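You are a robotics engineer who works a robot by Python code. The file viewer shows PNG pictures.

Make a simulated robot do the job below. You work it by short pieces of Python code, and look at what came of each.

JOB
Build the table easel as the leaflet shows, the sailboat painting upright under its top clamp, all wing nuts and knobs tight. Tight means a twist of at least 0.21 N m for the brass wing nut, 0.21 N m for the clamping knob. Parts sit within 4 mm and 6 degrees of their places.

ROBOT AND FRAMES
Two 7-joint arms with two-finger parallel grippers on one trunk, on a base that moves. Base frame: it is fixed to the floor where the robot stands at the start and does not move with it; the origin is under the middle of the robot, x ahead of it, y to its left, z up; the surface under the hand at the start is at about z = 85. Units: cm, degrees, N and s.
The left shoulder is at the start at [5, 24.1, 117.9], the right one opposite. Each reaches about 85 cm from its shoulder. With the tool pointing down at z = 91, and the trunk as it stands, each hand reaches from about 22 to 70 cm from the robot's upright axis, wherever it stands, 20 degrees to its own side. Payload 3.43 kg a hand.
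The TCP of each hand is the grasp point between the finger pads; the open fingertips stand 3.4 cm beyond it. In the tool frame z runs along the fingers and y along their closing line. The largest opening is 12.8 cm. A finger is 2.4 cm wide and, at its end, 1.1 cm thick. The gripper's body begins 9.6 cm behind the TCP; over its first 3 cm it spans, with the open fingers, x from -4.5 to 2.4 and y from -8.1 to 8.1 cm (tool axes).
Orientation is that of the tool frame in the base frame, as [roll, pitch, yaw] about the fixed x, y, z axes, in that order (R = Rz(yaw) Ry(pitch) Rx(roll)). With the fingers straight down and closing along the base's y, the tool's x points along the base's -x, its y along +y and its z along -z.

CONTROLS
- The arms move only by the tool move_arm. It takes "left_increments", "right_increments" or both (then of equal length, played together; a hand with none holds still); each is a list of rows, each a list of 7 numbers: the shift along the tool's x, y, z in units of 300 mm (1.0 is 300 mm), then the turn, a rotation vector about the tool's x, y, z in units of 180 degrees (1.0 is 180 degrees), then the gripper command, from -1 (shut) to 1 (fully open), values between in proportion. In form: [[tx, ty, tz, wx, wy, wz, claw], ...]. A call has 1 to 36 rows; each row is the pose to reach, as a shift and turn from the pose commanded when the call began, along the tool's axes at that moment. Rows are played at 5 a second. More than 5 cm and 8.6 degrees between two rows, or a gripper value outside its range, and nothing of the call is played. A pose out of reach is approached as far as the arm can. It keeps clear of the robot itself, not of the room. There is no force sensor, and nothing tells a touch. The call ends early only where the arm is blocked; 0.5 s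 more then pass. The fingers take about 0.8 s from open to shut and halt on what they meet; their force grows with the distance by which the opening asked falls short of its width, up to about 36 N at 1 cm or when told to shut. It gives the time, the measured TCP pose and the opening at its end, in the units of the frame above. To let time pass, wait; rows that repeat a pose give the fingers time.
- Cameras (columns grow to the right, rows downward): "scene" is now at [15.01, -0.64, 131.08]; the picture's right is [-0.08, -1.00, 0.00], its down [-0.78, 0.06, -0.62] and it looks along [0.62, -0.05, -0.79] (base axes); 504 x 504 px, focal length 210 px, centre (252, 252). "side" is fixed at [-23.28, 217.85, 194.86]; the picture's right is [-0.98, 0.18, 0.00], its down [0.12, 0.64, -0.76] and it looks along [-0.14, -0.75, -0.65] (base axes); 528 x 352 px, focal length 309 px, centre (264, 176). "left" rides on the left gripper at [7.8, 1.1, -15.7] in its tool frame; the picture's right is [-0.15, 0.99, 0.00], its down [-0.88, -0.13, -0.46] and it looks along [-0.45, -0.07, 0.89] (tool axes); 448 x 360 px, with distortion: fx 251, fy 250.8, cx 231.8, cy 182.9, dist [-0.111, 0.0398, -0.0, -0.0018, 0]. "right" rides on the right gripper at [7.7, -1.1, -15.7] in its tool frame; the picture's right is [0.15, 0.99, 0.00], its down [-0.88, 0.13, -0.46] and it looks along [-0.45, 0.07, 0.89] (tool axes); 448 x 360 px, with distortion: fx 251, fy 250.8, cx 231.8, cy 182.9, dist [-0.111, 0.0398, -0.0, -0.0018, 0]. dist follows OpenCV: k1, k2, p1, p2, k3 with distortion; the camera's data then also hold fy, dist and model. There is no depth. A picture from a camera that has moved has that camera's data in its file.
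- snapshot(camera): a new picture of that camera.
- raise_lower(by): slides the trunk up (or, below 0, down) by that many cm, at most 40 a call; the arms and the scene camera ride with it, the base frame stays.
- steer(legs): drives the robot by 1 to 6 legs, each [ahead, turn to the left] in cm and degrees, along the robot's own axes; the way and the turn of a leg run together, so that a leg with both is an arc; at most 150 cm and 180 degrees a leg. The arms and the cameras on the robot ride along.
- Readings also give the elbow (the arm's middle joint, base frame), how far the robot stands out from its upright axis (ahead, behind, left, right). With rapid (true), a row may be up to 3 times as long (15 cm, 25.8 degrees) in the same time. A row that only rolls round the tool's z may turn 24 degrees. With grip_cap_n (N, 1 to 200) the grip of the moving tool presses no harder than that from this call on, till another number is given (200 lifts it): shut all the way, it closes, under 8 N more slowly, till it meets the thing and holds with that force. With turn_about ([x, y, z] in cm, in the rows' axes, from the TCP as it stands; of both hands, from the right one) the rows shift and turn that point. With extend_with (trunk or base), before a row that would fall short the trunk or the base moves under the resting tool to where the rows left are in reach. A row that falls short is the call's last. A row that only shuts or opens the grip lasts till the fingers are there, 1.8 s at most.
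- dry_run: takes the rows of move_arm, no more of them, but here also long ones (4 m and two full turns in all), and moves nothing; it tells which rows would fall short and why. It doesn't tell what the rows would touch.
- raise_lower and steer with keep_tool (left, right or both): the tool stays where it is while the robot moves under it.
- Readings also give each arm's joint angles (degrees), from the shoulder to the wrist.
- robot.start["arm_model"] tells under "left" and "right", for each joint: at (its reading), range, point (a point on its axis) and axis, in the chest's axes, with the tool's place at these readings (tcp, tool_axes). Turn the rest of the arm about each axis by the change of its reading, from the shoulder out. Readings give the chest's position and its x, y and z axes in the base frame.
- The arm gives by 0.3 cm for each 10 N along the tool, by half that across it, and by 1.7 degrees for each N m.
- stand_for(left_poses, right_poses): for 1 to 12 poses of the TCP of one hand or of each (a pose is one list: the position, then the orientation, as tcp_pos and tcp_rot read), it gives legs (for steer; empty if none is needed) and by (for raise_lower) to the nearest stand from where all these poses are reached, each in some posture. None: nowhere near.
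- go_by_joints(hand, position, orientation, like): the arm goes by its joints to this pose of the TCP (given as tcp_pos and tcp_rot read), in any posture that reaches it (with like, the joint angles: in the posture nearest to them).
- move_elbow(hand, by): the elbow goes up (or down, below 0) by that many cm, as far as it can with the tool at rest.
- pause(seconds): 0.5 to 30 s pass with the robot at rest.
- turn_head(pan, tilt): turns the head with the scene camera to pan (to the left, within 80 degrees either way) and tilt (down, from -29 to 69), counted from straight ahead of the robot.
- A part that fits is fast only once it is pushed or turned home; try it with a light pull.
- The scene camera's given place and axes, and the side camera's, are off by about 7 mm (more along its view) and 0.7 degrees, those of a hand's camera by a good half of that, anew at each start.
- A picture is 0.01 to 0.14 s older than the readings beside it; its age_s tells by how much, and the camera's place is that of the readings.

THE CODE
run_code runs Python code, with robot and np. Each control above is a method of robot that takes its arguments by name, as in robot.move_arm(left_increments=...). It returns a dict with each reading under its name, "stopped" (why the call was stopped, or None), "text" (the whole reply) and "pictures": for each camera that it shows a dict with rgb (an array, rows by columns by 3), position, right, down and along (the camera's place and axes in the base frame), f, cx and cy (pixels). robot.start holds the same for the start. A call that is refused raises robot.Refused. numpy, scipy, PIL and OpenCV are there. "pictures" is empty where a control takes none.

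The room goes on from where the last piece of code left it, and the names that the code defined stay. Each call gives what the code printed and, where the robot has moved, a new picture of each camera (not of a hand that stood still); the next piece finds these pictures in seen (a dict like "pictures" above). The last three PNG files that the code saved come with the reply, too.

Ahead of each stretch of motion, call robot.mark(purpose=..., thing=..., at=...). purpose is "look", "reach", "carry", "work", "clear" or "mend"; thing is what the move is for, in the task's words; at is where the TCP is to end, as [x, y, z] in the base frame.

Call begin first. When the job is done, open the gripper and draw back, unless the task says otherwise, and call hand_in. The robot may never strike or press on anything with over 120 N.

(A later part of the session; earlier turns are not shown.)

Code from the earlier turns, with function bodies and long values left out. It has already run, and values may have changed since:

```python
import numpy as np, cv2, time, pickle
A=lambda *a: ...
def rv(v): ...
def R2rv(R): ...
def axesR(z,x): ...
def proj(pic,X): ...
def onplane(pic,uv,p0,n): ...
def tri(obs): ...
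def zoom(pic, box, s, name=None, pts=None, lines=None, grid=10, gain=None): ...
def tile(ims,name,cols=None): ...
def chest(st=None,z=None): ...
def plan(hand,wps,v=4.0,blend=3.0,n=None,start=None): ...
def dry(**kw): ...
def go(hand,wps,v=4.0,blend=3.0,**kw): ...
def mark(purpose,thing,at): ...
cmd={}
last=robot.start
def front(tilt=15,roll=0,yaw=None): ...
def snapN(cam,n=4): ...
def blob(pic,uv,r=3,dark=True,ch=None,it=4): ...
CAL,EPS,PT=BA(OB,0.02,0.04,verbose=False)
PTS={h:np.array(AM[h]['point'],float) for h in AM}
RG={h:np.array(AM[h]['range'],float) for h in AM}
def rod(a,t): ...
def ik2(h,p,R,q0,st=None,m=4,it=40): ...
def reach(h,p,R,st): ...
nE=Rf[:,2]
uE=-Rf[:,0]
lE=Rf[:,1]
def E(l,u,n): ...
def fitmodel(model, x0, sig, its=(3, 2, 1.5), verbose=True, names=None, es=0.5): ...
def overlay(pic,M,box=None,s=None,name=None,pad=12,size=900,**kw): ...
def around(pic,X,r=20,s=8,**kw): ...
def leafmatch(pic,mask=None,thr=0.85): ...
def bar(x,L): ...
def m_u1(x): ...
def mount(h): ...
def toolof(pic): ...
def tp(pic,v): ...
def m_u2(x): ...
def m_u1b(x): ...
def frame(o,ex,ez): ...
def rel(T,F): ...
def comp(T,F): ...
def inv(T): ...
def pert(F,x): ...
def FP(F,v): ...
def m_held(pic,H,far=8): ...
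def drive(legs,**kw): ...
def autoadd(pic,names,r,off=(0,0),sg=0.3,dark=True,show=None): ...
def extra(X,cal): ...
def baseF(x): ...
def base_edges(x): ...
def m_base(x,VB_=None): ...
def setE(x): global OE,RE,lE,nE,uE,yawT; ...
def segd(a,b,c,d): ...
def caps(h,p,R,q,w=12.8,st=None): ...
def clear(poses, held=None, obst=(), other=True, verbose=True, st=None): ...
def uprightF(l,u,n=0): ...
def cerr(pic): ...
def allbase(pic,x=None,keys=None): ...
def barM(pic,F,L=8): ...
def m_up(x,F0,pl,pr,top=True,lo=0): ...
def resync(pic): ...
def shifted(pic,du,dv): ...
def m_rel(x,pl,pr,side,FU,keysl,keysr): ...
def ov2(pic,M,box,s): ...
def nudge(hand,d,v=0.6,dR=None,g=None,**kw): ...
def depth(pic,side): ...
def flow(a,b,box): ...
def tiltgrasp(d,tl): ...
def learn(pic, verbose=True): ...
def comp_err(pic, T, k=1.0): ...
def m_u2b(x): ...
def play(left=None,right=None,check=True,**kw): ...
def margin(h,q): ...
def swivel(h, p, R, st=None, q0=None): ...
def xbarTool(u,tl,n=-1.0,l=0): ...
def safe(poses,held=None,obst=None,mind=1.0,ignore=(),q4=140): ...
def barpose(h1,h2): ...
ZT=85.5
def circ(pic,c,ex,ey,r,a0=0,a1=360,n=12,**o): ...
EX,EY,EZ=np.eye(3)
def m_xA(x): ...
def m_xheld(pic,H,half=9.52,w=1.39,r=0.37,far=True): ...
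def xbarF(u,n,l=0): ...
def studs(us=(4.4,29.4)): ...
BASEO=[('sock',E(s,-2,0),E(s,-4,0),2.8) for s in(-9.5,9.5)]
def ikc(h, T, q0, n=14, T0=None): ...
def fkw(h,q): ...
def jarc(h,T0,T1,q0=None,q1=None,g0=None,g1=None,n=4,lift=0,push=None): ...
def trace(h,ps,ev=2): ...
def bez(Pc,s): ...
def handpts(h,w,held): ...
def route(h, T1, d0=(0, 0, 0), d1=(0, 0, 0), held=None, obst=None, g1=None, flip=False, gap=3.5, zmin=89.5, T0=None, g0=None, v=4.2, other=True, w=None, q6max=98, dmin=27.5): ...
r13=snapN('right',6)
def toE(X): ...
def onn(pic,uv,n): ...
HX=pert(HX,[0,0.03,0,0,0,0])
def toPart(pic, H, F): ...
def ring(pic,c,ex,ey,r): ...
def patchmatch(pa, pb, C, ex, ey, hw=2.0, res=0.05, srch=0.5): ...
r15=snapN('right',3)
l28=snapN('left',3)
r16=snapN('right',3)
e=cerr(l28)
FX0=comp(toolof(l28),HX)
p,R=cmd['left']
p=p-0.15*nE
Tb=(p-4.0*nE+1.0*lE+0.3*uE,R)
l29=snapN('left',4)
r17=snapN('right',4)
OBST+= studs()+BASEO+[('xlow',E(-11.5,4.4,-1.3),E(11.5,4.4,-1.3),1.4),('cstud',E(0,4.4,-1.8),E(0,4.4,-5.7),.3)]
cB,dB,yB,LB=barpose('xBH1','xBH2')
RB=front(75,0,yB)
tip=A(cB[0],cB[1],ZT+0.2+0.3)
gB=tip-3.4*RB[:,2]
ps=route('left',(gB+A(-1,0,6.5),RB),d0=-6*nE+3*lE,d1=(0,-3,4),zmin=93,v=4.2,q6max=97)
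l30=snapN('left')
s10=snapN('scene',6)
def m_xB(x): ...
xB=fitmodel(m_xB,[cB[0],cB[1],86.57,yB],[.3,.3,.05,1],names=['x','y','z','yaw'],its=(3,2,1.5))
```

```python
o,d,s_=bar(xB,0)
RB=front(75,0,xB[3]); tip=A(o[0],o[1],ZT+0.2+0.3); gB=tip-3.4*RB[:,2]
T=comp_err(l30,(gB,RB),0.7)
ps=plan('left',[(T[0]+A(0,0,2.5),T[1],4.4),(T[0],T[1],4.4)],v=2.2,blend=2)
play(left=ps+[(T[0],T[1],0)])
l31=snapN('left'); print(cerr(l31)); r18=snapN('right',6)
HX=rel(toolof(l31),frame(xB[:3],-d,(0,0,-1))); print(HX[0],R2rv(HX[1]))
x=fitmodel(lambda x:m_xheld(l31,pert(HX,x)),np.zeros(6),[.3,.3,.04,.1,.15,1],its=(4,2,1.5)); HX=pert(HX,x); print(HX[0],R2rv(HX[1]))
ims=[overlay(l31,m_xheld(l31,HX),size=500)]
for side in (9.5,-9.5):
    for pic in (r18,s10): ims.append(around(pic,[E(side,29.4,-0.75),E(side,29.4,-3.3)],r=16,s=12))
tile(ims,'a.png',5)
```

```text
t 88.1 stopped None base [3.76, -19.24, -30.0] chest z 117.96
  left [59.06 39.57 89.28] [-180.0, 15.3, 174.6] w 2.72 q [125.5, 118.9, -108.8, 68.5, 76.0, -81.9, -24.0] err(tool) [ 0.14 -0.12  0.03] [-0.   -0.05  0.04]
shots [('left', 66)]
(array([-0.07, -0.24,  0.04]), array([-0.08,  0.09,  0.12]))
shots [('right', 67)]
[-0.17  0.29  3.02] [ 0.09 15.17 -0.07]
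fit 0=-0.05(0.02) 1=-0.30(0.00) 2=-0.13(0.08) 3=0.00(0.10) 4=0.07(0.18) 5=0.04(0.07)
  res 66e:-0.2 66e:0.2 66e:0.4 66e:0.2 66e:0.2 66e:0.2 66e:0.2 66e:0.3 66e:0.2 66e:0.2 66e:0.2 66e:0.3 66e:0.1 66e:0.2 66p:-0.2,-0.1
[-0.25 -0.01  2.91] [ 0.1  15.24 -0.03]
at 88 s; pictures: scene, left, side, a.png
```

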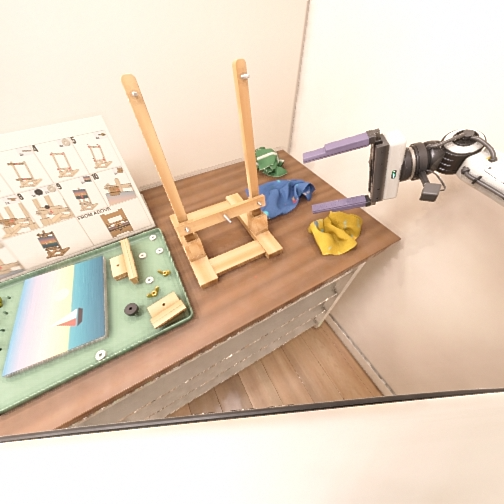

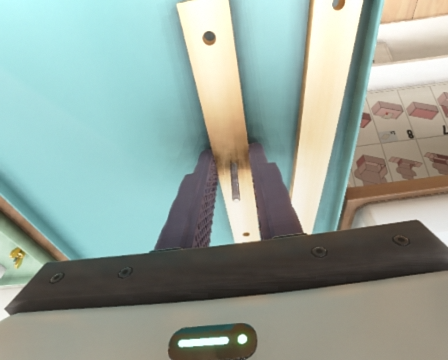

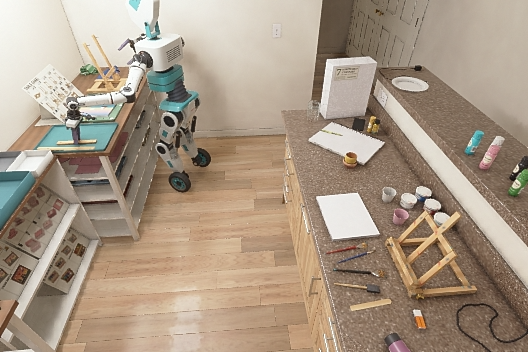

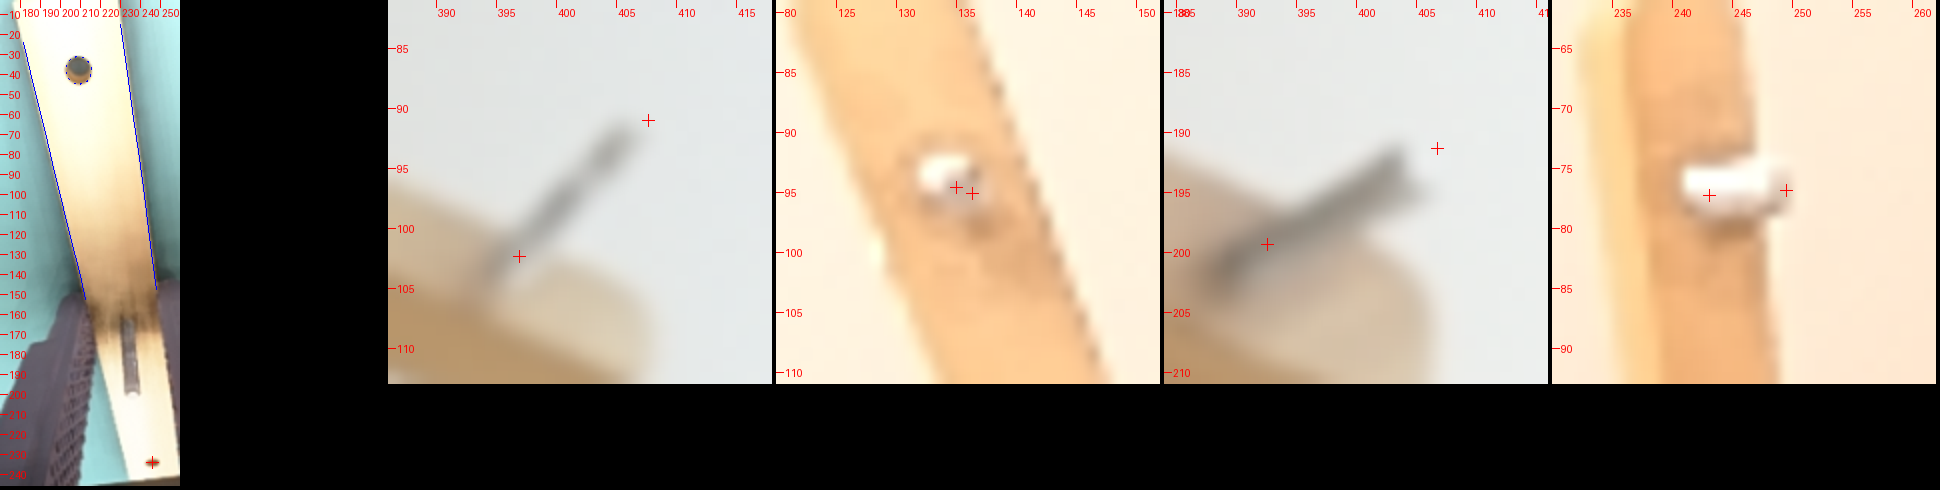

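```python
for ob in ([(r18,(406.5,92)),(s10,(135.5,95.3))],[(r18,(404.3,193.5)),(s10,(248.7,76.8))]):
    X,e=tri(ob); print(toE(X),e)
heldX={'left':[(FP(HX,(11,0,.55)),FP(HX,(-11,0,.55)),1.2)]}
T=comp(xbarF(29.4+2.3,-5.7),inv(HX))
ps=route('left',T,d0=(0,0,14),d1=-10*nE+2*uE,held=heldX['left'],w=2.8,zmin=91,v=3.9,q6max=97); trace('left',ps)
safe({'left':ps},heldX,mind=0); print(dry(left=ps))
```

```text
[ 9.61 29.4  -3.01] [0.1, 0.1]
[-9.58 29.42 -2.85] [0.0, 0.0]
route cost 21.6 [ 5. -1.  9. 18. -2. 12.  3.  2. -1.  5. -3. -3.]
   0 [59. 40. 91.] 0.0 [ 125.  118. -106.   69.   76.  -84.  -24.] [ 25.  29. 110.]
   2 [59. 37. 97.] 0.0 [122. 119. -96.  79.  75. -92. -20.] [ 25.  29. 111.]
   4 [ 59.  32. 103.] 0.0 [122. 119. -89.  91.  75. -99. -14.] [ 25.  29. 111.]
   6 [ 59.  26. 108.] 0.0 [ 123.  117.  -85.  103.   77. -103.   -8.] [ 25.  29. 111.]
   8 [ 59.  19. 112.] 0.0 [ 125.  113.  -82.  113.   78. -105.   -1.] [ 27.  29. 112.]
   10 [ 59.  12. 116.] 0.0 [ 126.  106.  -80.  121.   80. -106.    5.] [ 30.  28. 114.]
   12 [ 59.   5. 119.] 0.0 [ 127.   97.  -79.  128.   80. -106.   12.] [ 34.  27. 117.]
   14 [ 58.  -2. 122.] 0.0 [ 128.   86.  -78.  132.   79. -106.   19.] [ 38.  24. 121.]
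   16 [ 57.  -9. 125.] 0.0 [ 128.   73.  -79.  134.   75. -106.   24.] [ 42.  20. 125.]
   18 [ 55. -17. 126.] 0.0 [ 128.   59.  -81.  134.   70. -107.   27.] [ 45.  14. 129.]
   20 [ 54. -24. 128.] 0.0 [ 128.   44.  -84.  131.   64. -108.   27.] [ 46.   7. 133.]
   22 [ 51. -31. 128.] 0.0 [ 128.   30.  -88.  126.   58. -107.   25.] [ 46.   0. 135.]
   24 [ 49. -39. 127.] 0.0 [ 127.   18.  -93.  120.   51. -105.   21.] [ 45.  -6. 136.]
   26 [ 51. -42. 125.] 0.0 [ 124.   15.  -99.  115.   45. -100.   18.] [ 45.  -8. 135.]
rows 27 ik {'left': 0} closest [((1.1, 0), ('left', 'held', 'table')), ((1.4, 26), ('left', 'held', 'stud')), ((1.9, 0), ('left', 'finger', 'table')), ((2.5, 26), ('left', 'held', 'uprL')), ((2.5, 26), ('left', 'held', 'uprR')), ((3.8, 23), ('left', 'fore', 'head'))]
   left q end [ 124.   15.  -99.  115.   45. -100.   18.] min [ 122.   15. -106.   69.   45. -108.  -24.] max [128. 119. -78. 134.  80. -84.  27.]
every row is in reach
at 88 s; pictures: scene, side
```

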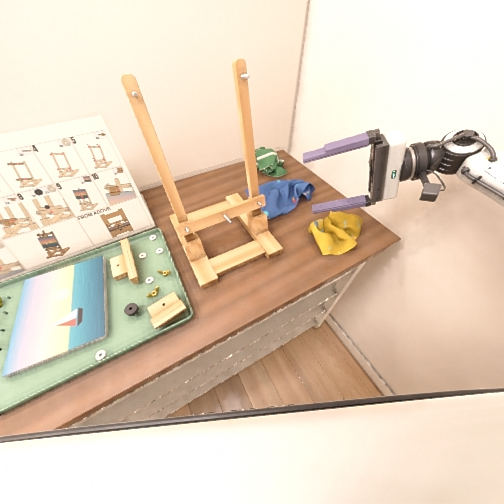

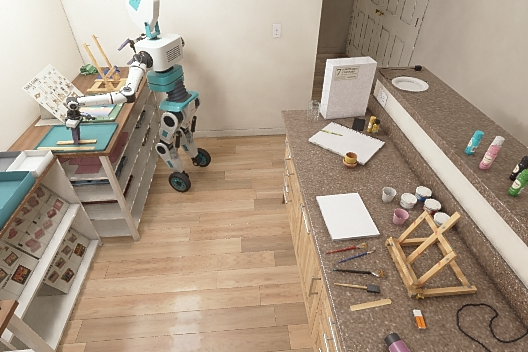

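```python
mark('carry','upper crossbar',comp(xbarF(29.4,-1.5),inv(HX))[0])
play(left=ps)
l32=snapN('left',6); r19=snapN('right',6); learn(l32); print(last['left_elbow'])
tile([zoom(l32,(150,0,320,250),4),zoom(r19,(370,60,448,230),6)],'a.png')
```

```text
t 94.0 stopped None base [3.76, -19.24, -30.0] chest z 117.76
  left [ 51.38 -42.06 124.72] [101.3, 3.2, 68.9] w 2.71 q [129.2, 14.1, -103.3, 115.0, 48.1, -95.8, 21.6] err(tool) [-0.05 -0.11  0.18] [-0.2   0.01 -0.11]
shots [('left', 68)]
shots [('right', 69)]
learn [ 0.04 -0.03 -0.   -0.    0.01  0.03] err now [ 0.29 -0.2  -0.02] [-0.1  0.1 -0.2]
[43.48, -8.13, 136.81]
at 94 s; pictures: scene, left, side, a.png
```

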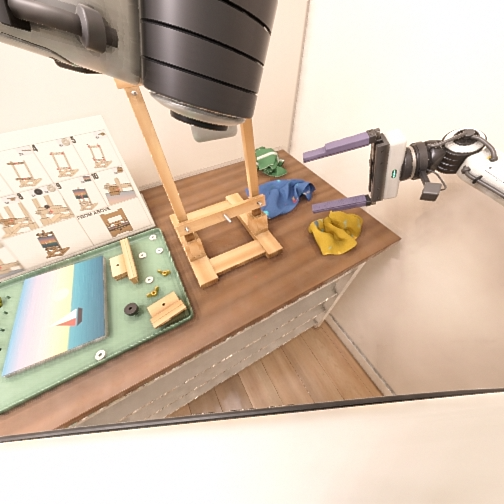

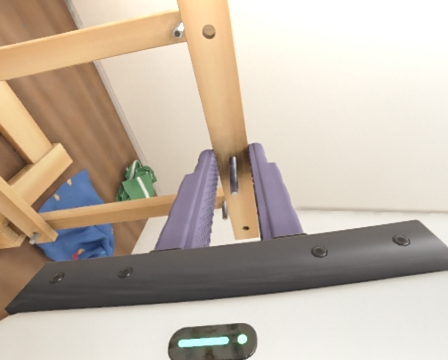

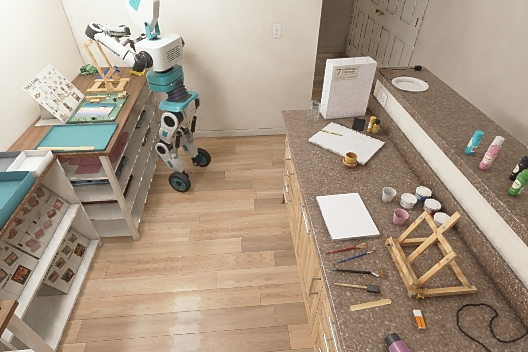

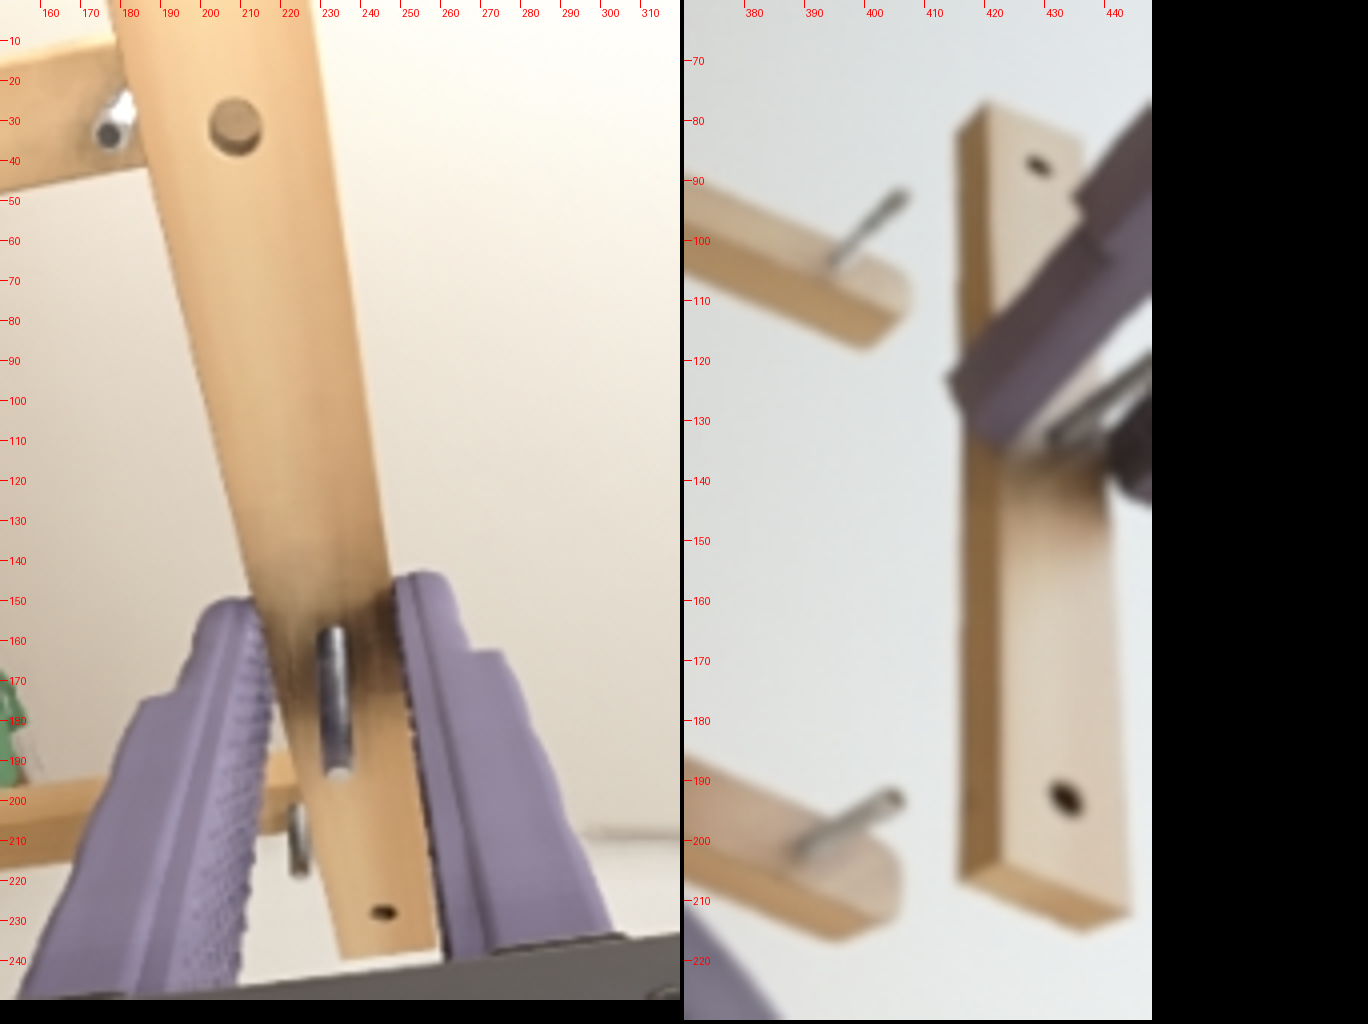

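```python
hn=(208.8,31.6); hf=blob(l32,(245.7,228),4); rl=blob(r19,(429,87.6),3.5); rr=blob(r19,(433.7,193),4.5)
def m_x2(x):
    F=comp(toolof(l32),pert(HX,x[:6])); prs=shifted(r19,x[6],x[7]); ex,ey=F[1][:,0],F[1][:,1]
    M=[('e',l32,FP(F,(10.5,s*1.39,0)),FP(F,(1.5,s*1.39,0))) for s in(-1,1)]+[('p',l32,FP(F,(9.52,0,0)),hn,0.25),('p',l32,FP(F,(-9.52,0,0)),hf,0.25),('p',prs,FP(F,(9.52,0,0)),rl,0.3),('p',prs,FP(F,(-9.52,0,0)),rr,0.3)]
    M+=[('p',l32,FP(F,(0,0,-3.85)),(234.7,193.4),0.6)]
    return M
x=fitmodel(m_x2,np.zeros(8),[1,.3,.5,2,5,1,.8,.8],names=['dx','dy','dz','rx','ry','rz','du','dv'],its=(2,1.5))
HX2=pert(HX,x[:6]); print(HX2[0],R2rv(HX2[1])); FX=comp(toolof(l32),HX2)
print('holes',toE(FP(FX,(9.52,0,0))),toE(FP(FX,(-9.52,0,0))),R2rv(axesR(nE,lE).T@FX[1]))
prs=shifted(r19,x[6],x[7]); ims=[ov2(l32,m_x2(x),(150,0,320,250),2)]
for ob in ([(l32,blob(l32,(177,33.6),4)),(prs,(406.2,92.3))],[(l32,(224.9,218.4)),(prs,(404.8,192.8))]):
    X,e=tri(ob); print('stud',toE(X),e)
    for pic,uv in ob: ims.append(around(pic,A([uv]),r=11,s=16,pts=[uv,proj(pic,X)]))
tile(ims,'a.png',5)
print(blob(l31,(246,234),4),proj(l31,FP(comp(toolof(l31),HX),[(9.52,0,0),(-9.52,0,0),(0,0,-3.85)])))
```

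```text
fit dx=0.31(0.02) dy=0.01(0.02) dz=0.44(0.05) rx=0.00(0.64) ry=0.77(0.17) rz=-0.18(0.12) du=-0.49(0.38) dv=0.12(0.34)
  res 68e:-0.0 68e:-0.1 68p:-0.7,0.1 68p:-0.6,0.1 69p:0.1,-0.2 69p:0.0,0.1 68p:0.0,-1.4
[ 0.16 -0.01  3.26] [ 0.07 16.01 -0.2 ]
holes [ 9.64 31.69 -5.06] [-9.4  31.83 -4.76] [-0.04  0.89 -0.4 ]
stud [ 9.53 29.47 -3.02] [0.7, 0.3]
stud [-9.47 29.52 -2.93] [0.2, 0.2]
[246.5  234.42] [[209.32  38.32]
 [246.26 234.36]
 [235.41 199.02]]
at 94 s; pictures: a.png
```

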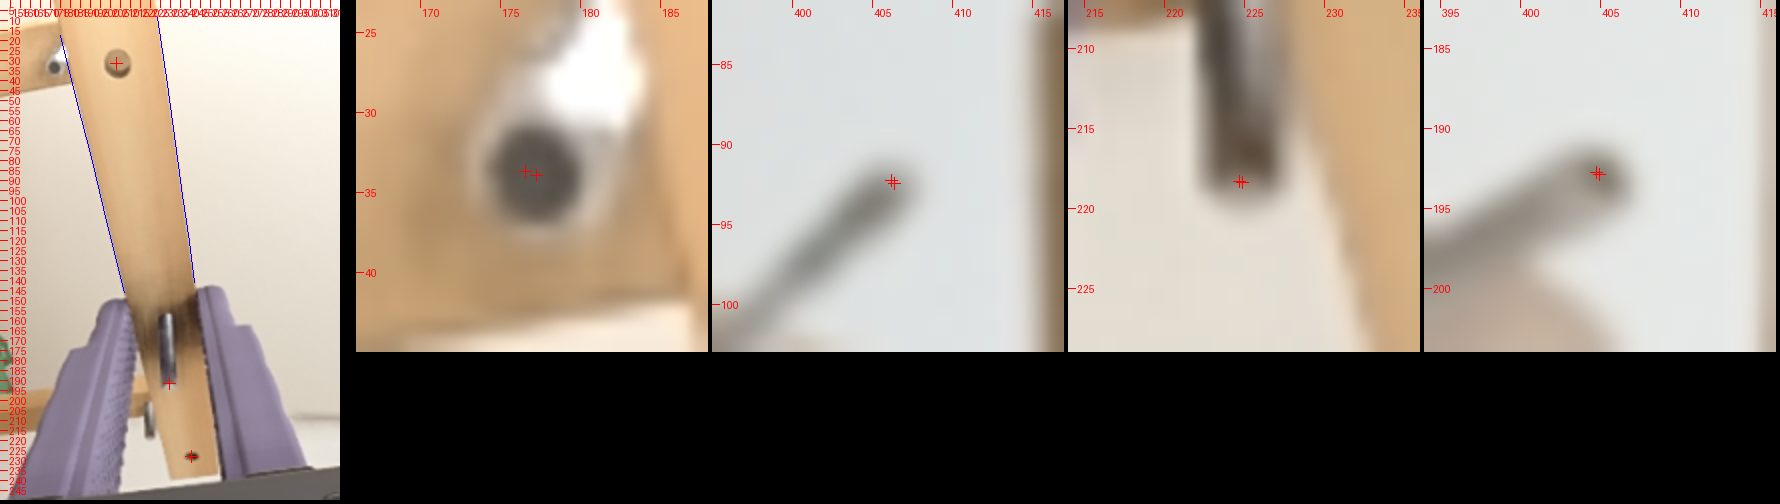

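```python
HX=pert(HX2,[0,0.02,0,0,0,0])
Fg=(E(0.03,29.495,-4.5),rod(nE,np.radians(-0.15))@axesR(nE,lE)); print(toE(FP(Fg,(9.52,0,0))),toE(FP(Fg,(-9.52,0,0))))
T=toPart(l32,HX,Fg)
go('left',[(T[0]-0.35*nE+0.5*uE,T[1]),T],v=0.7,blend=1)
l33=snapN('left',6); r20=snapN('right',6); FX0=comp(toolof(l33),HX); print(toE(FP(FX0,(9.52,0,0))),toE(FP(FX0,(-9.52,0,0))),R2rv(axesR(nE,lE).T@FX0[1]))
ex,ey=FX0[1][:,0],FX0[1][:,1]; print(blob(l33,(245.7,228),4),hf)
tile([zoom(l33,(195,17,225,47),16,grid=5,lines=[ring(l33,FP(FX0,(9.52,0,z)),ex,ey,.37) for z in(0,1.1)],pts=[proj(l33,FP(FX0,(9.52,0,1.5)))]),zoom(l33,(195,17,225,47),16,grid=5,gain=(.1,.8)),zoom(r20,(375,60,448,230),4,grid=10)],'a.png')
```

```text
[ 9.55 29.47 -4.5 ] [-9.49 29.52 -4.5 ]
t 95.6 stopped None base [3.76, -19.24, -30.0] chest z 117.75
  left [ 51.22 -42.17 122.47] [101.6, 3.0, 67.9] w 2.71 q [128.0, 13.9, -105.3, 117.2, 46.6, -95.5, 24.0] err(tool) [-0.14 -0.07  0.07] [ 0.05 -0.06  0.07]
shots [('left', 70)]
shots [('right', 71)]
[ 9.53 29.47 -4.78] [-9.51 29.33 -4.81] [ 0.13 -0.07  0.42]
[246.4  228.16] [246.45 228.19]
at 96 s; pictures: scene, left, side, a.png
```

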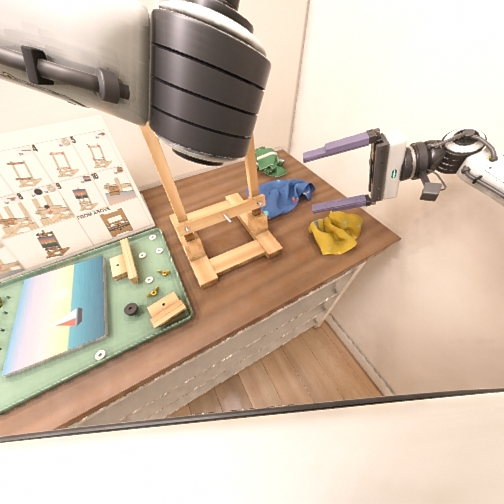

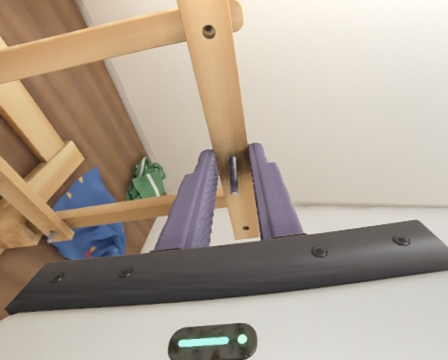

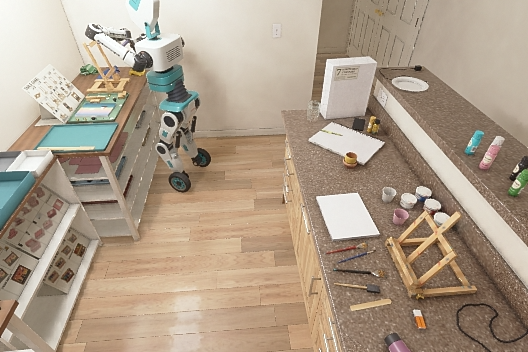

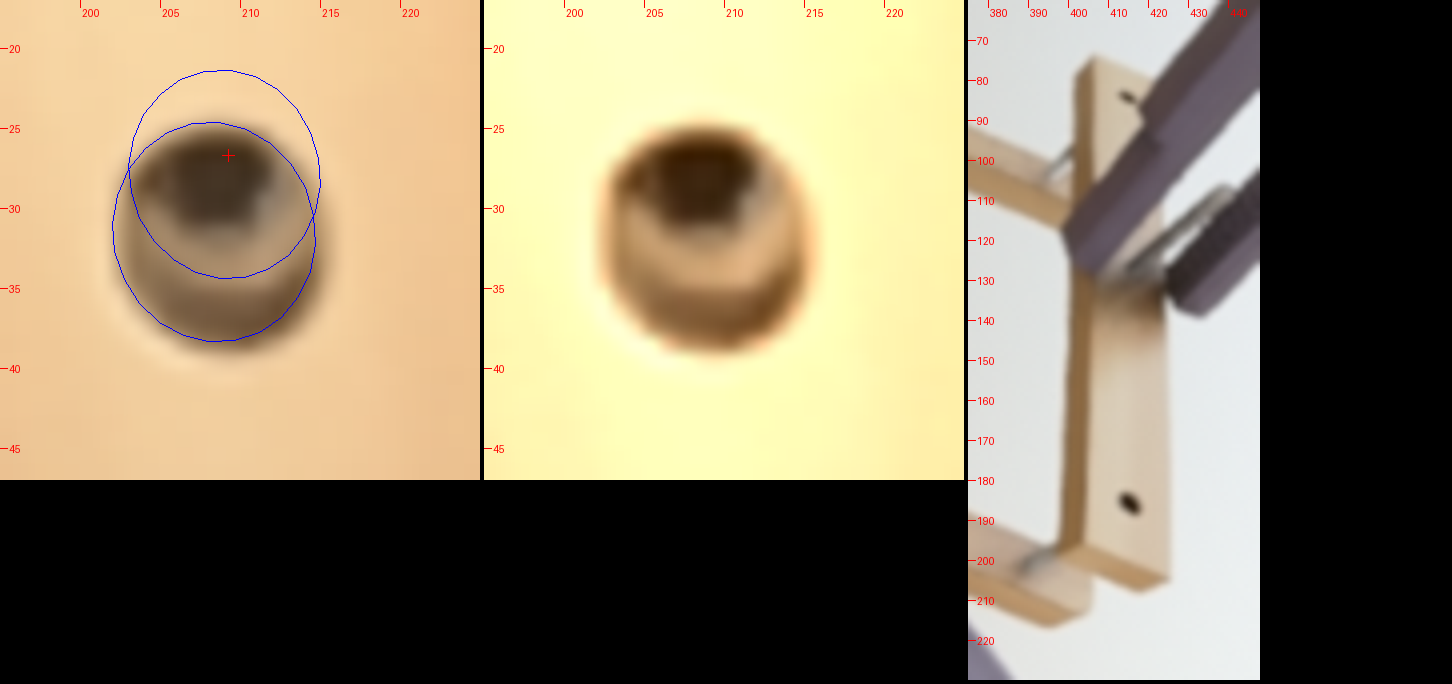

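```python
def onl(pic,uv,l): return toE(onplane(pic,uv,E(l,0,0),lE))
print('cam same?',r19['position'],r20['position'],flow(r19,r20,(150,140,200,195)),flow(r19,r20,(340,165,385,215)))
rr2=blob(r20,(415.3,185.7),4.5); rl2=blob(r20,(414.8,84.2),3.2)
for l in (-9.4,-9.5): print('R hole',onl(r19,rr2,l),'before',onl(r19,rr,l),'stud',onl(r19,(404.8,192.8),l),'foot',onl(r19,(389.3,202),l))
print('L hole',onl(r19,rl2,9.55),'stud',onl(r19,(406.2,92.3),9.55))
```

```text
cam same? [ 25.89 -69.45 108.41] [ 25.9  -69.45 108.4 ] (array([-0.01,  0.09], dtype=float32), 0.999) (array([-0.73, -0.27], dtype=float32), 0.97)
R hole [-9.4  29.43 -4.68] before [-9.4  31.78 -4.74] stud [-9.4  29.54 -2.79] foot [-9.4  29.61  0.19]
R hole [-9.5  29.34 -4.8 ] before [-9.5  31.68 -4.85] stud [-9.5  29.45 -2.92] foot [-9.5  29.52  0.05]
L hole [ 9.55 29.6  -4.68] stud [ 9.55 29.39 -2.97]
at 96 s; pictures: none, as the robot has not moved
```

```python
p,R=cmd['left']; R=rod(nE,np.radians(-0.55))@R; c=-0.02*lE+0.01*uE
mark('work','upper crossbar',p+3.3*nE)
play(left=[(p+c+u*nE,R,0) for u in (0.1,0.25,0.45,0.65,0.85,1.1,1.4,1.7,1.9)])
l34=snapN('left',3); r21=snapN('right',3); e=cerr(l34); print(RE.T@e[0],e[1])
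tile([zoom(l34,(190,12,230,52),12,grid=5),zoom(r21,(375,60,448,230),4,grid=10),zoom(l34,(215,190,270,245),8,grid=5)],'a.png')
```

```text
t 97.7 stopped None base [3.76, -19.24, -30.0] chest z 117.75
  left [ 53.03 -42.16 122.11] [101.5, 3.6, 67.9] w 2.71 q [126.7, 15.4, -106.8, 116.0, 43.9, -93.2, 23.5] err(tool) [ 0.06 -0.06 -0.06] [ 0.1  -0.18  0.01]
shots [('left', 72)]
shots [('right', 73)]
[-0.02 -0.02  0.16] [-0.04 -0.13  0.23]
at 98 s; pictures: scene, left, side, a.png
```

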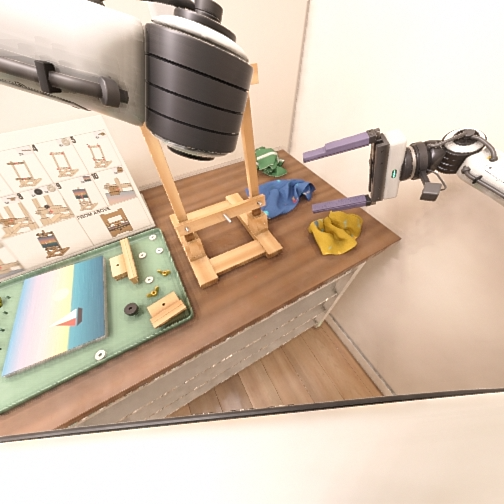

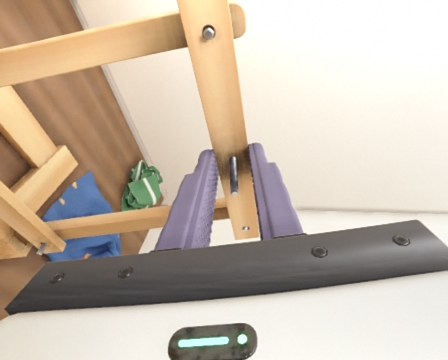

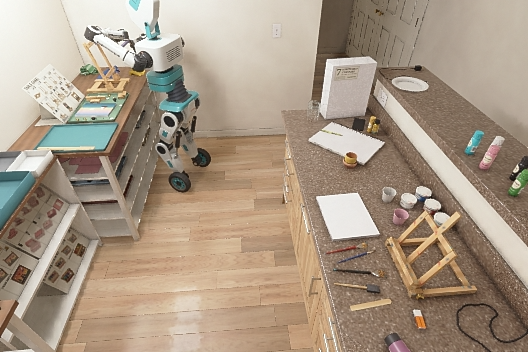

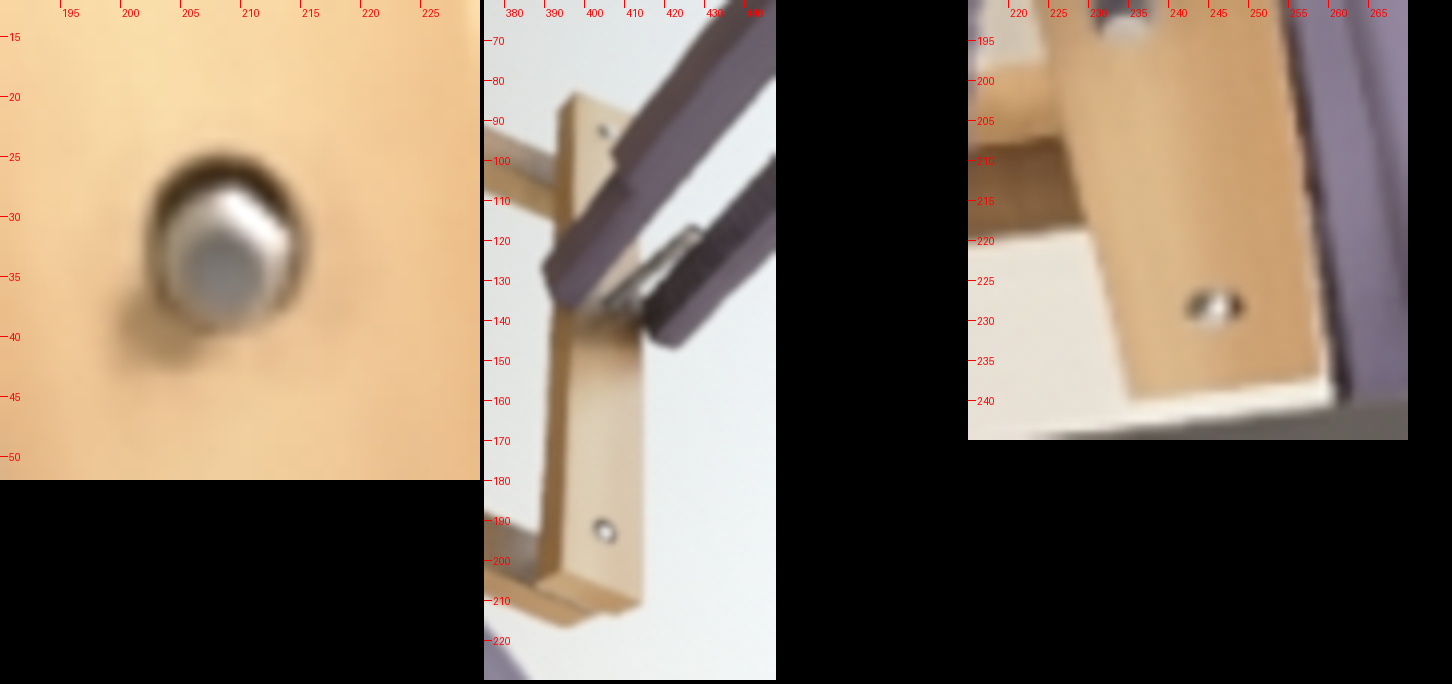

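```python
nudge('left',1.55*nE-0.03*lE,v=0.45)
l35=snapN('left',3); r22=snapN('right',3); e=cerr(l35); print(RE.T@e[0],e[1])
print('foot',flow(r21,r22,(150,140,200,195)),'upright',flow(r21,r22,(335,165,372,212)))
tile([zoom(l35,(170,0,250,70),7,grid=5),zoom(r22,(360,60,448,230),4,grid=10),zoom(l35,(215,190,270,245),8,grid=5)],'a.png')
```

```text
t 99.2 stopped None base [3.75, -19.24, -30.0] chest z 117.75
  left [ 54.4  -42.48 121.84] [101.5, 3.6, 68.1] w 2.71 q [125.7, 16.1, -107.8, 114.5, 42.4, -91.5, 22.8] err(tool) [-0.11 -0.03 -0.14] [ 0.09  0.02 -0.03]
shots [('left', 74)]
shots [('right', 75)]
[-0.19 -0.1  -0.01] [-0.03  0.06  0.03]
foot (array([-0.09,  0.06], dtype=float32), 0.999) upright (array([2.22, 1.84], dtype=float32), 0.958)
at 99 s; pictures: scene, left, side, a.png
```

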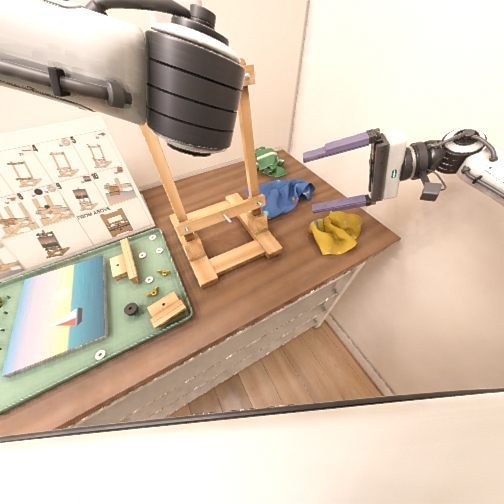

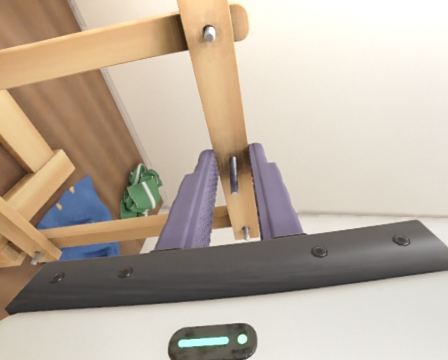

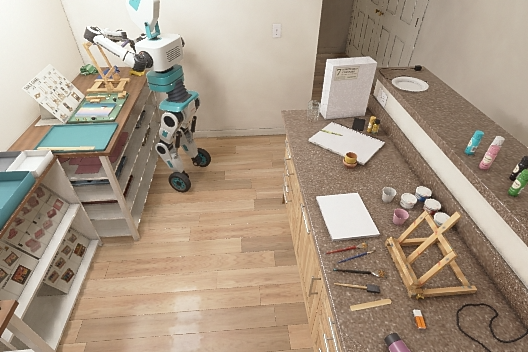

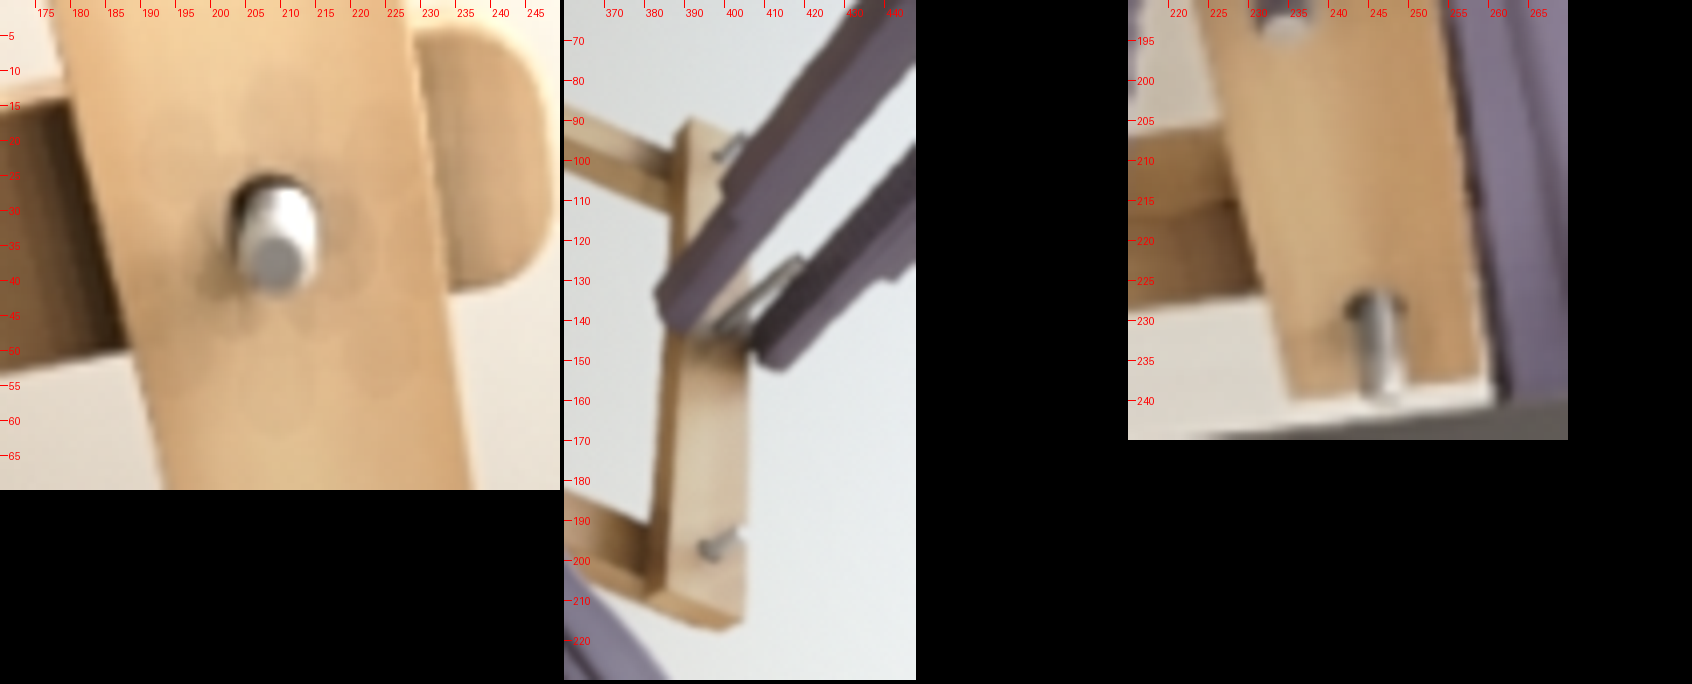

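```python
def postures(h,p,R,st,nsw=24):
    # all postures along the elbow's circle, by closed form on the arm model (approximate), then polished
    c,Rc=chest(st); pl=Rc.T@(A(p)-c); Rl=Rc.T@R; out=[]
    rng=np.random.default_rng(0); lo,hi=RG[h][:,0],RG[h][:,1]
    for k in range(nsw):
        q0=lo+(hi-lo)*rng.uniform(.1,.9,7); q0[0]=rng.uniform(-10,150); q0[1]=rng.uniform(-10,70); q0[2]=rng.uniform(-140,10)
        for m in (20,12,6):
            q,e,el=ik2(h,p,R,q0,st,m=m,it=25)
            if e<0.05:
                mg=np.minimum(q-lo,hi-q)[:6].min()
                if el[0]<27 or el[2]>100: out.append((round(mg),q.round(0),el.round(0)))
                break
    out.sort(key=lambda t:-t[0]); return out
def nutT(l,u,n,roll=90): 
    R=axesR(nE,-uE)@rv([0,0,roll]); return E(l,u,n)-3.4*nE,R
TG=dict(LL=(9.5,4.4,-3),LR=(-9.5,4.4,-3),TL=(9.5,29.4,-2.7),TR=(-9.5,29.4,-2.7),KL=(0,4.4,-6),KT=(0,29.4,-5.7))
t0=time.time()
for h,sts in (('left',[(3.75,-19.25,-30),(3.75,-19.25,-40),(-1.5,-16.2,-30),(-1.5,-16.2,-42),(3.75,-19.25,-36,109)]),('right',[(3.75,-19.25,-30),(3.75,-19.25,-15),(3.75,-19.25,0),(3.75,-19.25,0,122.5)])):
    for st in sts:
        s=''
        for k,v in TG.items():
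            o=postures(h,*nutT(*v),st,nsw=7); s+=' %s %s'%(k,(o[0][0],int(o[0][2][2]),int(o[0][1][5])) if o else None)
        print(h,st,s)
print(time.time()-t0)
```

```text
left (3.75, -19.25, -30)  LL (22, 87, -87) LR None TL (23, 143, -92) TR (10, 131, -104) KL (12, 90, 100) KT (18, 141, -97)
left (3.75, -19.25, -40)  LL (17, 87, 81) LR None TL (15, 144, -97) TR (16, 138, -97) KL (13, 88, -96) KT (21, 144, -94)
left (-1.5, -16.2, -30)  LL (21, 88, -85) LR None TL (23, 140, -89) TR (8, 126, -98) KL (12, 92, 96) KT (20, 137, -95)
left (-1.5, -16.2, -42)  LL (23, 87, -85) LR (9, 118, -106) TL (18, 141, -97) TR (18, 134, -97) KL (15, 89, -93) KT (20, 141, -95)
left (3.75, -19.25, -36, 109)  LL (13, 79, 95) LR None TL (16, 135, -99) TR (14, 130, -98) KL (7, 126, -105) KT (19, 136, -96)
right (3.75, -19.25, -30)  LL (27, 93, -73) LR (20, 98, -49) TL (25, 140, 62) TR (26, 117, -64) KL (14, 97, -69) KT (21, 114, -85)
right (3.75, -19.25, -15)  LL (17, 87, 58) LR (8, 102, -55) TL (21, 143, -66) TR (13, 118, -70) KL None KT (9, 120, -91)
right (3.75, -19.25, 0)  LL (7, 87, 61) LR None TL (9, 145, -71) TR None KL None KT None
right (3.75, -19.25, 0, 122.5)  LL (13, 92, 53) LR None TL (6, 98, 94) TR None KL None KT None
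16.52065134048462
at 99 s; pictures: none, as the robot has not moved
```

```python
def bestm(h,T,st,seed):
    q=A(seed); best=None
    for m in (3,6,9,12,15,18,22):
        q2,e,el=ik2(h,T[0],T[1],q,st,m=m,it=40)
        if e>0.05 or el[2]<100: break
        q=q2; best=(m,q.round(0),el.round(0))
    return best
res=[]
for x_ in (-8,-4,0,4):
    for y_ in (-22,-18,-14,-10):
        for hd in (-35,-42,-50):
            st=(x_,y_,hd); c,Rc=chest(st); sh=c+Rc@PTS['left'][1]
            far=max(np.linalg.norm(sh-A(*PT[k][:2],112.5)) for k in ('w6','nB'))
            if far>58: continue
            b1=bestm('left',nutT(-9.5,4.4,-2.2),st,[95,-5,-115,70,35,-100,30]); 
            if b1 is None: continue
            b2=bestm('left',nutT(0,4.4,-7),st,[110,-5,-125,100,50,-100,55]); b3=bestm('left',nutT(9.5,4.4,-4.5),st,[115,0,-130,115,55,-100,70]); b4=bestm('left',nutT(-9.5,4.4,-5),st,[95,-5,-115,70,35,-100,30])
            g=lambda b:b[0] if b else 0
            print(st,'far %.0f'%far,'LR',g(b1),g(b4),'KL',g(b2),'LL',g(b3),b1[1],b1[2])
```

```text
(-8, -22, -50) far 57 LR 9 9 KL 3 LL 0 [  99.   13. -131.   97.   37. -106.   47.] [ 37. -30. 121.]
(-8, -18, -50) far 57 LR 12 12 KL 6 LL 0 [  96.    8. -128.   87.   36. -103.   43.] [ 36. -28. 120.]
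(-4, -22, -35) far 57 LR 12 9 KL 9 LL 3 [  95.   -8. -125.   83.   35. -103.   40.] [ 36. -27. 119.]
(-4, -22, -42) far 55 LR 12 12 KL 6 LL 0 [ 101.   -4. -133.   91.   44. -103.   49.] [ 36. -30. 122.]
(-4, -22, -50) far 54 LR 9 9 KL 3 LL 0 [ 104.    4. -136.   99.   48. -106.   56.] [ 38. -33. 124.]
(-4, -18, -42) far 56 LR 15 12 KL 9 LL 3 [  98.   -8. -131.   80.   44. -100.   44.] [ 35. -28. 121.]
(-4, -18, -50) far 53 LR 12 9 KL 6 LL 0 [ 101.   -0. -135.   89.   48. -103.   50.] [ 36. -31. 123.]
(-4, -14, -42) far 58 LR 12 9 KL 9 LL 6 [  89.   -9. -121.   67.   32. -101.   32.] [ 34. -25. 116.]
(-4, -14, -50) far 55 LR 12 12 KL 6 LL 3 [  95.   -1. -128.   77.   41. -103.   41.] [ 36. -28. 119.]
(-4, -10, -50) far 57 LR 15 12 KL 9 LL 3 [  90.   -6. -123.   64.   36. -100.   33.] [ 34. -25. 117.]
(0, -22, -35) far 54 LR 9 6 KL 6 LL 3 [  97.  -13. -127.   86.   41. -106.   45.] [ 37. -29. 120.]
(0, -22, -42) far 51 LR 9 6 KL 6 LL 0 [ 102.   -9. -133.   92.   50. -106.   53.] [ 38. -32. 123.]
(0, -22, -50) far 50 LR 6 6 KL 3 LL 0 [ 104.   -2. -135.  100.   53. -109.   59.] [ 39. -35. 124.]
(0, -18, -35) far 55 LR 6 3 KL 6 LL 6 [  89.  -15. -120.   74.   32. -106.   34.] [ 37. -26. 116.]
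(0, -18, -42) far 53 LR 9 6 KL 6 LL 3 [  96.  -11. -128.   81.   44. -106.   44.] [ 37. -29. 120.]
(0, -18, -50) far 50 LR 9 9 KL 6 LL 0 [ 102.   -5. -135.   90.   53. -106.   54.] [ 38. -32. 123.]
(0, -14, -35) far 57 LR 6 3 KL 6 LL 9 [  73.  -17.  -99.   59.    3. -104.   15.] [ 34. -22. 109.]
(0, -14, -42) far 54 LR 9 6 KL 6 LL 6 [  88.  -13. -120.   69.   33. -105.   33.] [ 36. -26. 116.]
(0, -14, -50) far 51 LR 12 9 KL 6 LL 3 [  99.   -9. -134.   78.   52. -103.   47.] [ 36. -30. 121.]
(0, -10, -42) far 56 LR 6 6 KL 6 LL 6 [  79.  -17. -108.   53.   17. -102.   22.] [ 34. -23. 112.]
(0, -10, -50) far 53 LR 12 9 KL 9 LL 3 [  92.  -11. -126.   65.   42. -103.   37.] [ 36. -26. 118.]
(4, -22, -35) far 50 LR 3 0 KL 3 LL 6 [  95.  -16. -124.   87.   42. -112.   46.] [ 40. -30. 119.]
(4, -22, -42) far 47 LR 6 3 KL 3 LL 3 [ 103.  -15. -132.   93.   55. -109.   56.] [ 39. -34. 123.]
(4, -22, -50) far 46 LR 6 6 KL 6 LL 0 [ 107.  -10. -137.  100.   62. -109.   64.] [ 40. -37. 125.]
(4, -18, -35) far 52 LR 3 0 KL 0 LL 6 [  88.  -19. -119.   75.   33. -110.   36.] [ 39. -27. 116.]
(4, -18, -42) far 49 LR 6 3 KL 3 LL 6 [  97.  -16. -128.   82.   48. -109.   47.] [ 39. -30. 120.]
(4, -18, -50) far 46 LR 9 6 KL 6 LL 3 [ 105.  -13. -136.   90.   61. -106.   58.] [ 38. -34. 124.]
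(4, -14, -35) far 54 LR 3 0 KL 0 LL 6 [  69.  -20.  -96.   60.   -2. -109.   13.] [ 36. -23. 107.]
(4, -14, -42) far 51 LR 6 3 KL 3 LL 6 [  89.  -17. -120.   69.   37. -109.   36.] [ 38. -27. 116.]
(4, -14, -50) far 48 LR 9 6 KL 6 LL 3 [ 100.  -14. -133.   79.   56. -106.   49.] [ 38. -31. 122.]
(4, -10, -42) far 53 LR 3 0 KL 3 LL 6 [  76.  -20. -104.   53.   13. -107.   20.] [ 36. -23. 111.]
(4, -10, -50) far 50 LR 6 3 KL 6 LL 6 [  89.  -13. -121.   65.   38. -109.   35.] [ 38. -27. 116.]
at 99 s; pictures: none, as the robot has not moved
```

```python
def bestm(h,T,st,seed):
    q=A(seed); best=None
    for m in range(2,24,1):
        q2,e,el=ik2(h,T[0],T[1],q,st,m=m,it=40)
        if e>0.05 or el[2]<100: break
        q=q2; best=(m,q.round(0),el.round(0))
    return best
g=lambda b:b[0] if b else 0
for st in [(-2.75,-14.6,-41),(-2.75,-14.6,-41,121),(-3.6,-14.3,-40),(-3.6,-14.3,-40,121),(-2,-15.2,-39),(-2,-15.2,-39,121),(-3.2,-15.25,-39,121)]:
    c,Rc=chest(st); sh=c+Rc@PTS['left'][1]; shr=c+Rc@PTS['right'][1]
    print(st,'far',[round(np.linalg.norm(sh-A(*PT[k][:2],112.5)),1) for k in ('w6','nB')],'right wrist',round(np.linalg.norm(shr-FP(cmd['right'],(0,0,-23.6))),1),
      'LR',[g(bestm('left',nutT(-9.5,4.4,n),st,[95,-5,-115,70,35,-100,30])) for n in(-2,-6.5)],'LL',[g(bestm('left',nutT(9.5,4.4,n),st,[115,0,-130,115,55,-100,70])) for n in(-2,-6.5)],
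      'KL',[g(bestm('left',nutT(0,4.4,n),st,[110,-5,-125,100,50,-100,55])) for n in(-4.5,-9)],'TR',g(bestm('left',nutT(-9.5,29.4,-6),st,[113,-10,-100,73,40,-100,10])),'TL',g(bestm('left',nutT(9.5,29.4,-6),st,[130,14,-107,120,57,-100,30])))
```

```text
(-2.75, -14.6, -41) far [np.float64(56.9), np.float64(51.2)] right wrist 60.3 LR [12, 8] LL [7, 6] KL [11, 9] TR 16 TL 19
(-2.75, -14.6, -41, 121) far [np.float64(57.2), np.float64(51.7)] right wrist 60.7 LR [13, 8] LL [6, 5] KL [10, 8] TR 16 TL 17
(-3.6, -14.3, -40) far [np.float64(58.1), np.float64(52.2)] right wrist 60.7 LR [13, 8] LL [8, 7] KL [12, 9] TR 16 TL 19
(-3.6, -14.3, -40, 121) far [np.float64(58.5), np.float64(52.6)] right wrist 61.1 LR [13, 9] LL [7, 5] KL [11, 9] TR 16 TL 18
(-2, -15.2, -39) far [np.float64(56.7), np.float64(51.0)] right wrist 58.6 LR [11, 7] LL [7, 7] KL [11, 7] TR 15 TL 20
(-2, -15.2, -39, 121) far [np.float64(57.1), np.float64(51.4)] right wrist 59.0 LR [11, 7] LL [6, 5] KL [10, 7] TR 14 TL 18
(-3.2, -15.25, -39, 121) far [np.float64(58.1), np.float64(52.6)] right wrist 59.8 LR [13, 8] LL [7, 5] KL [11, 8] TR 16 TL 18
at 99 s; pictures: none, as the robot has not moved
```

```python
p,R=cmd['left']; p=p-0.1*nE
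Tb=(p-5.5*nE+1.0*lE,R)
mark('clear','upper crossbar',Tb[0])
play(left=[(p,R,0),(p,R,5),(p,R,5),(p,R,5)]+plan('left',[(Tb[0],R,6)],v=2.4,start=(p,R,5)))
l36=snapN('left',4); r23=snapN('right',4); learn(l36)
tile([zoom(l36,(120,0,330,260),4,grid=10),zoom(r23,(360,60,448,230),6,grid=5)],'a.png')
OBST+=[('xtop',E(-11.5,29.4,-1.0),E(11.5,29.4,-1.0),1.4),('cstud',E(0,29.4,-1.5),E(0,29.4,-5.4),.3)]
```

```text
t 102.1 stopped None base [3.76, -19.24, -30.0] chest z 117.81
  left [ 49.08 -40.73 122.86] [101.4, 3.6, 68.0] w 6.01 q [128.8, 13.9, -103.1, 121.1, 48.3, -99.3, 26.2] err(tool) [ 0.05 -0.17 -0.16] [-0.01 -0.08 -0.01]
shots [('left', 76)]
shots [('right', 77)]
learn [-0.03 -0.02 -0.01  0.01 -0.02 -0.01] err now [-0.1  -0.04 -0.04] [ 0.01 -0.05  0.08]
at 102 s; pictures: scene, left, side, a.png
```

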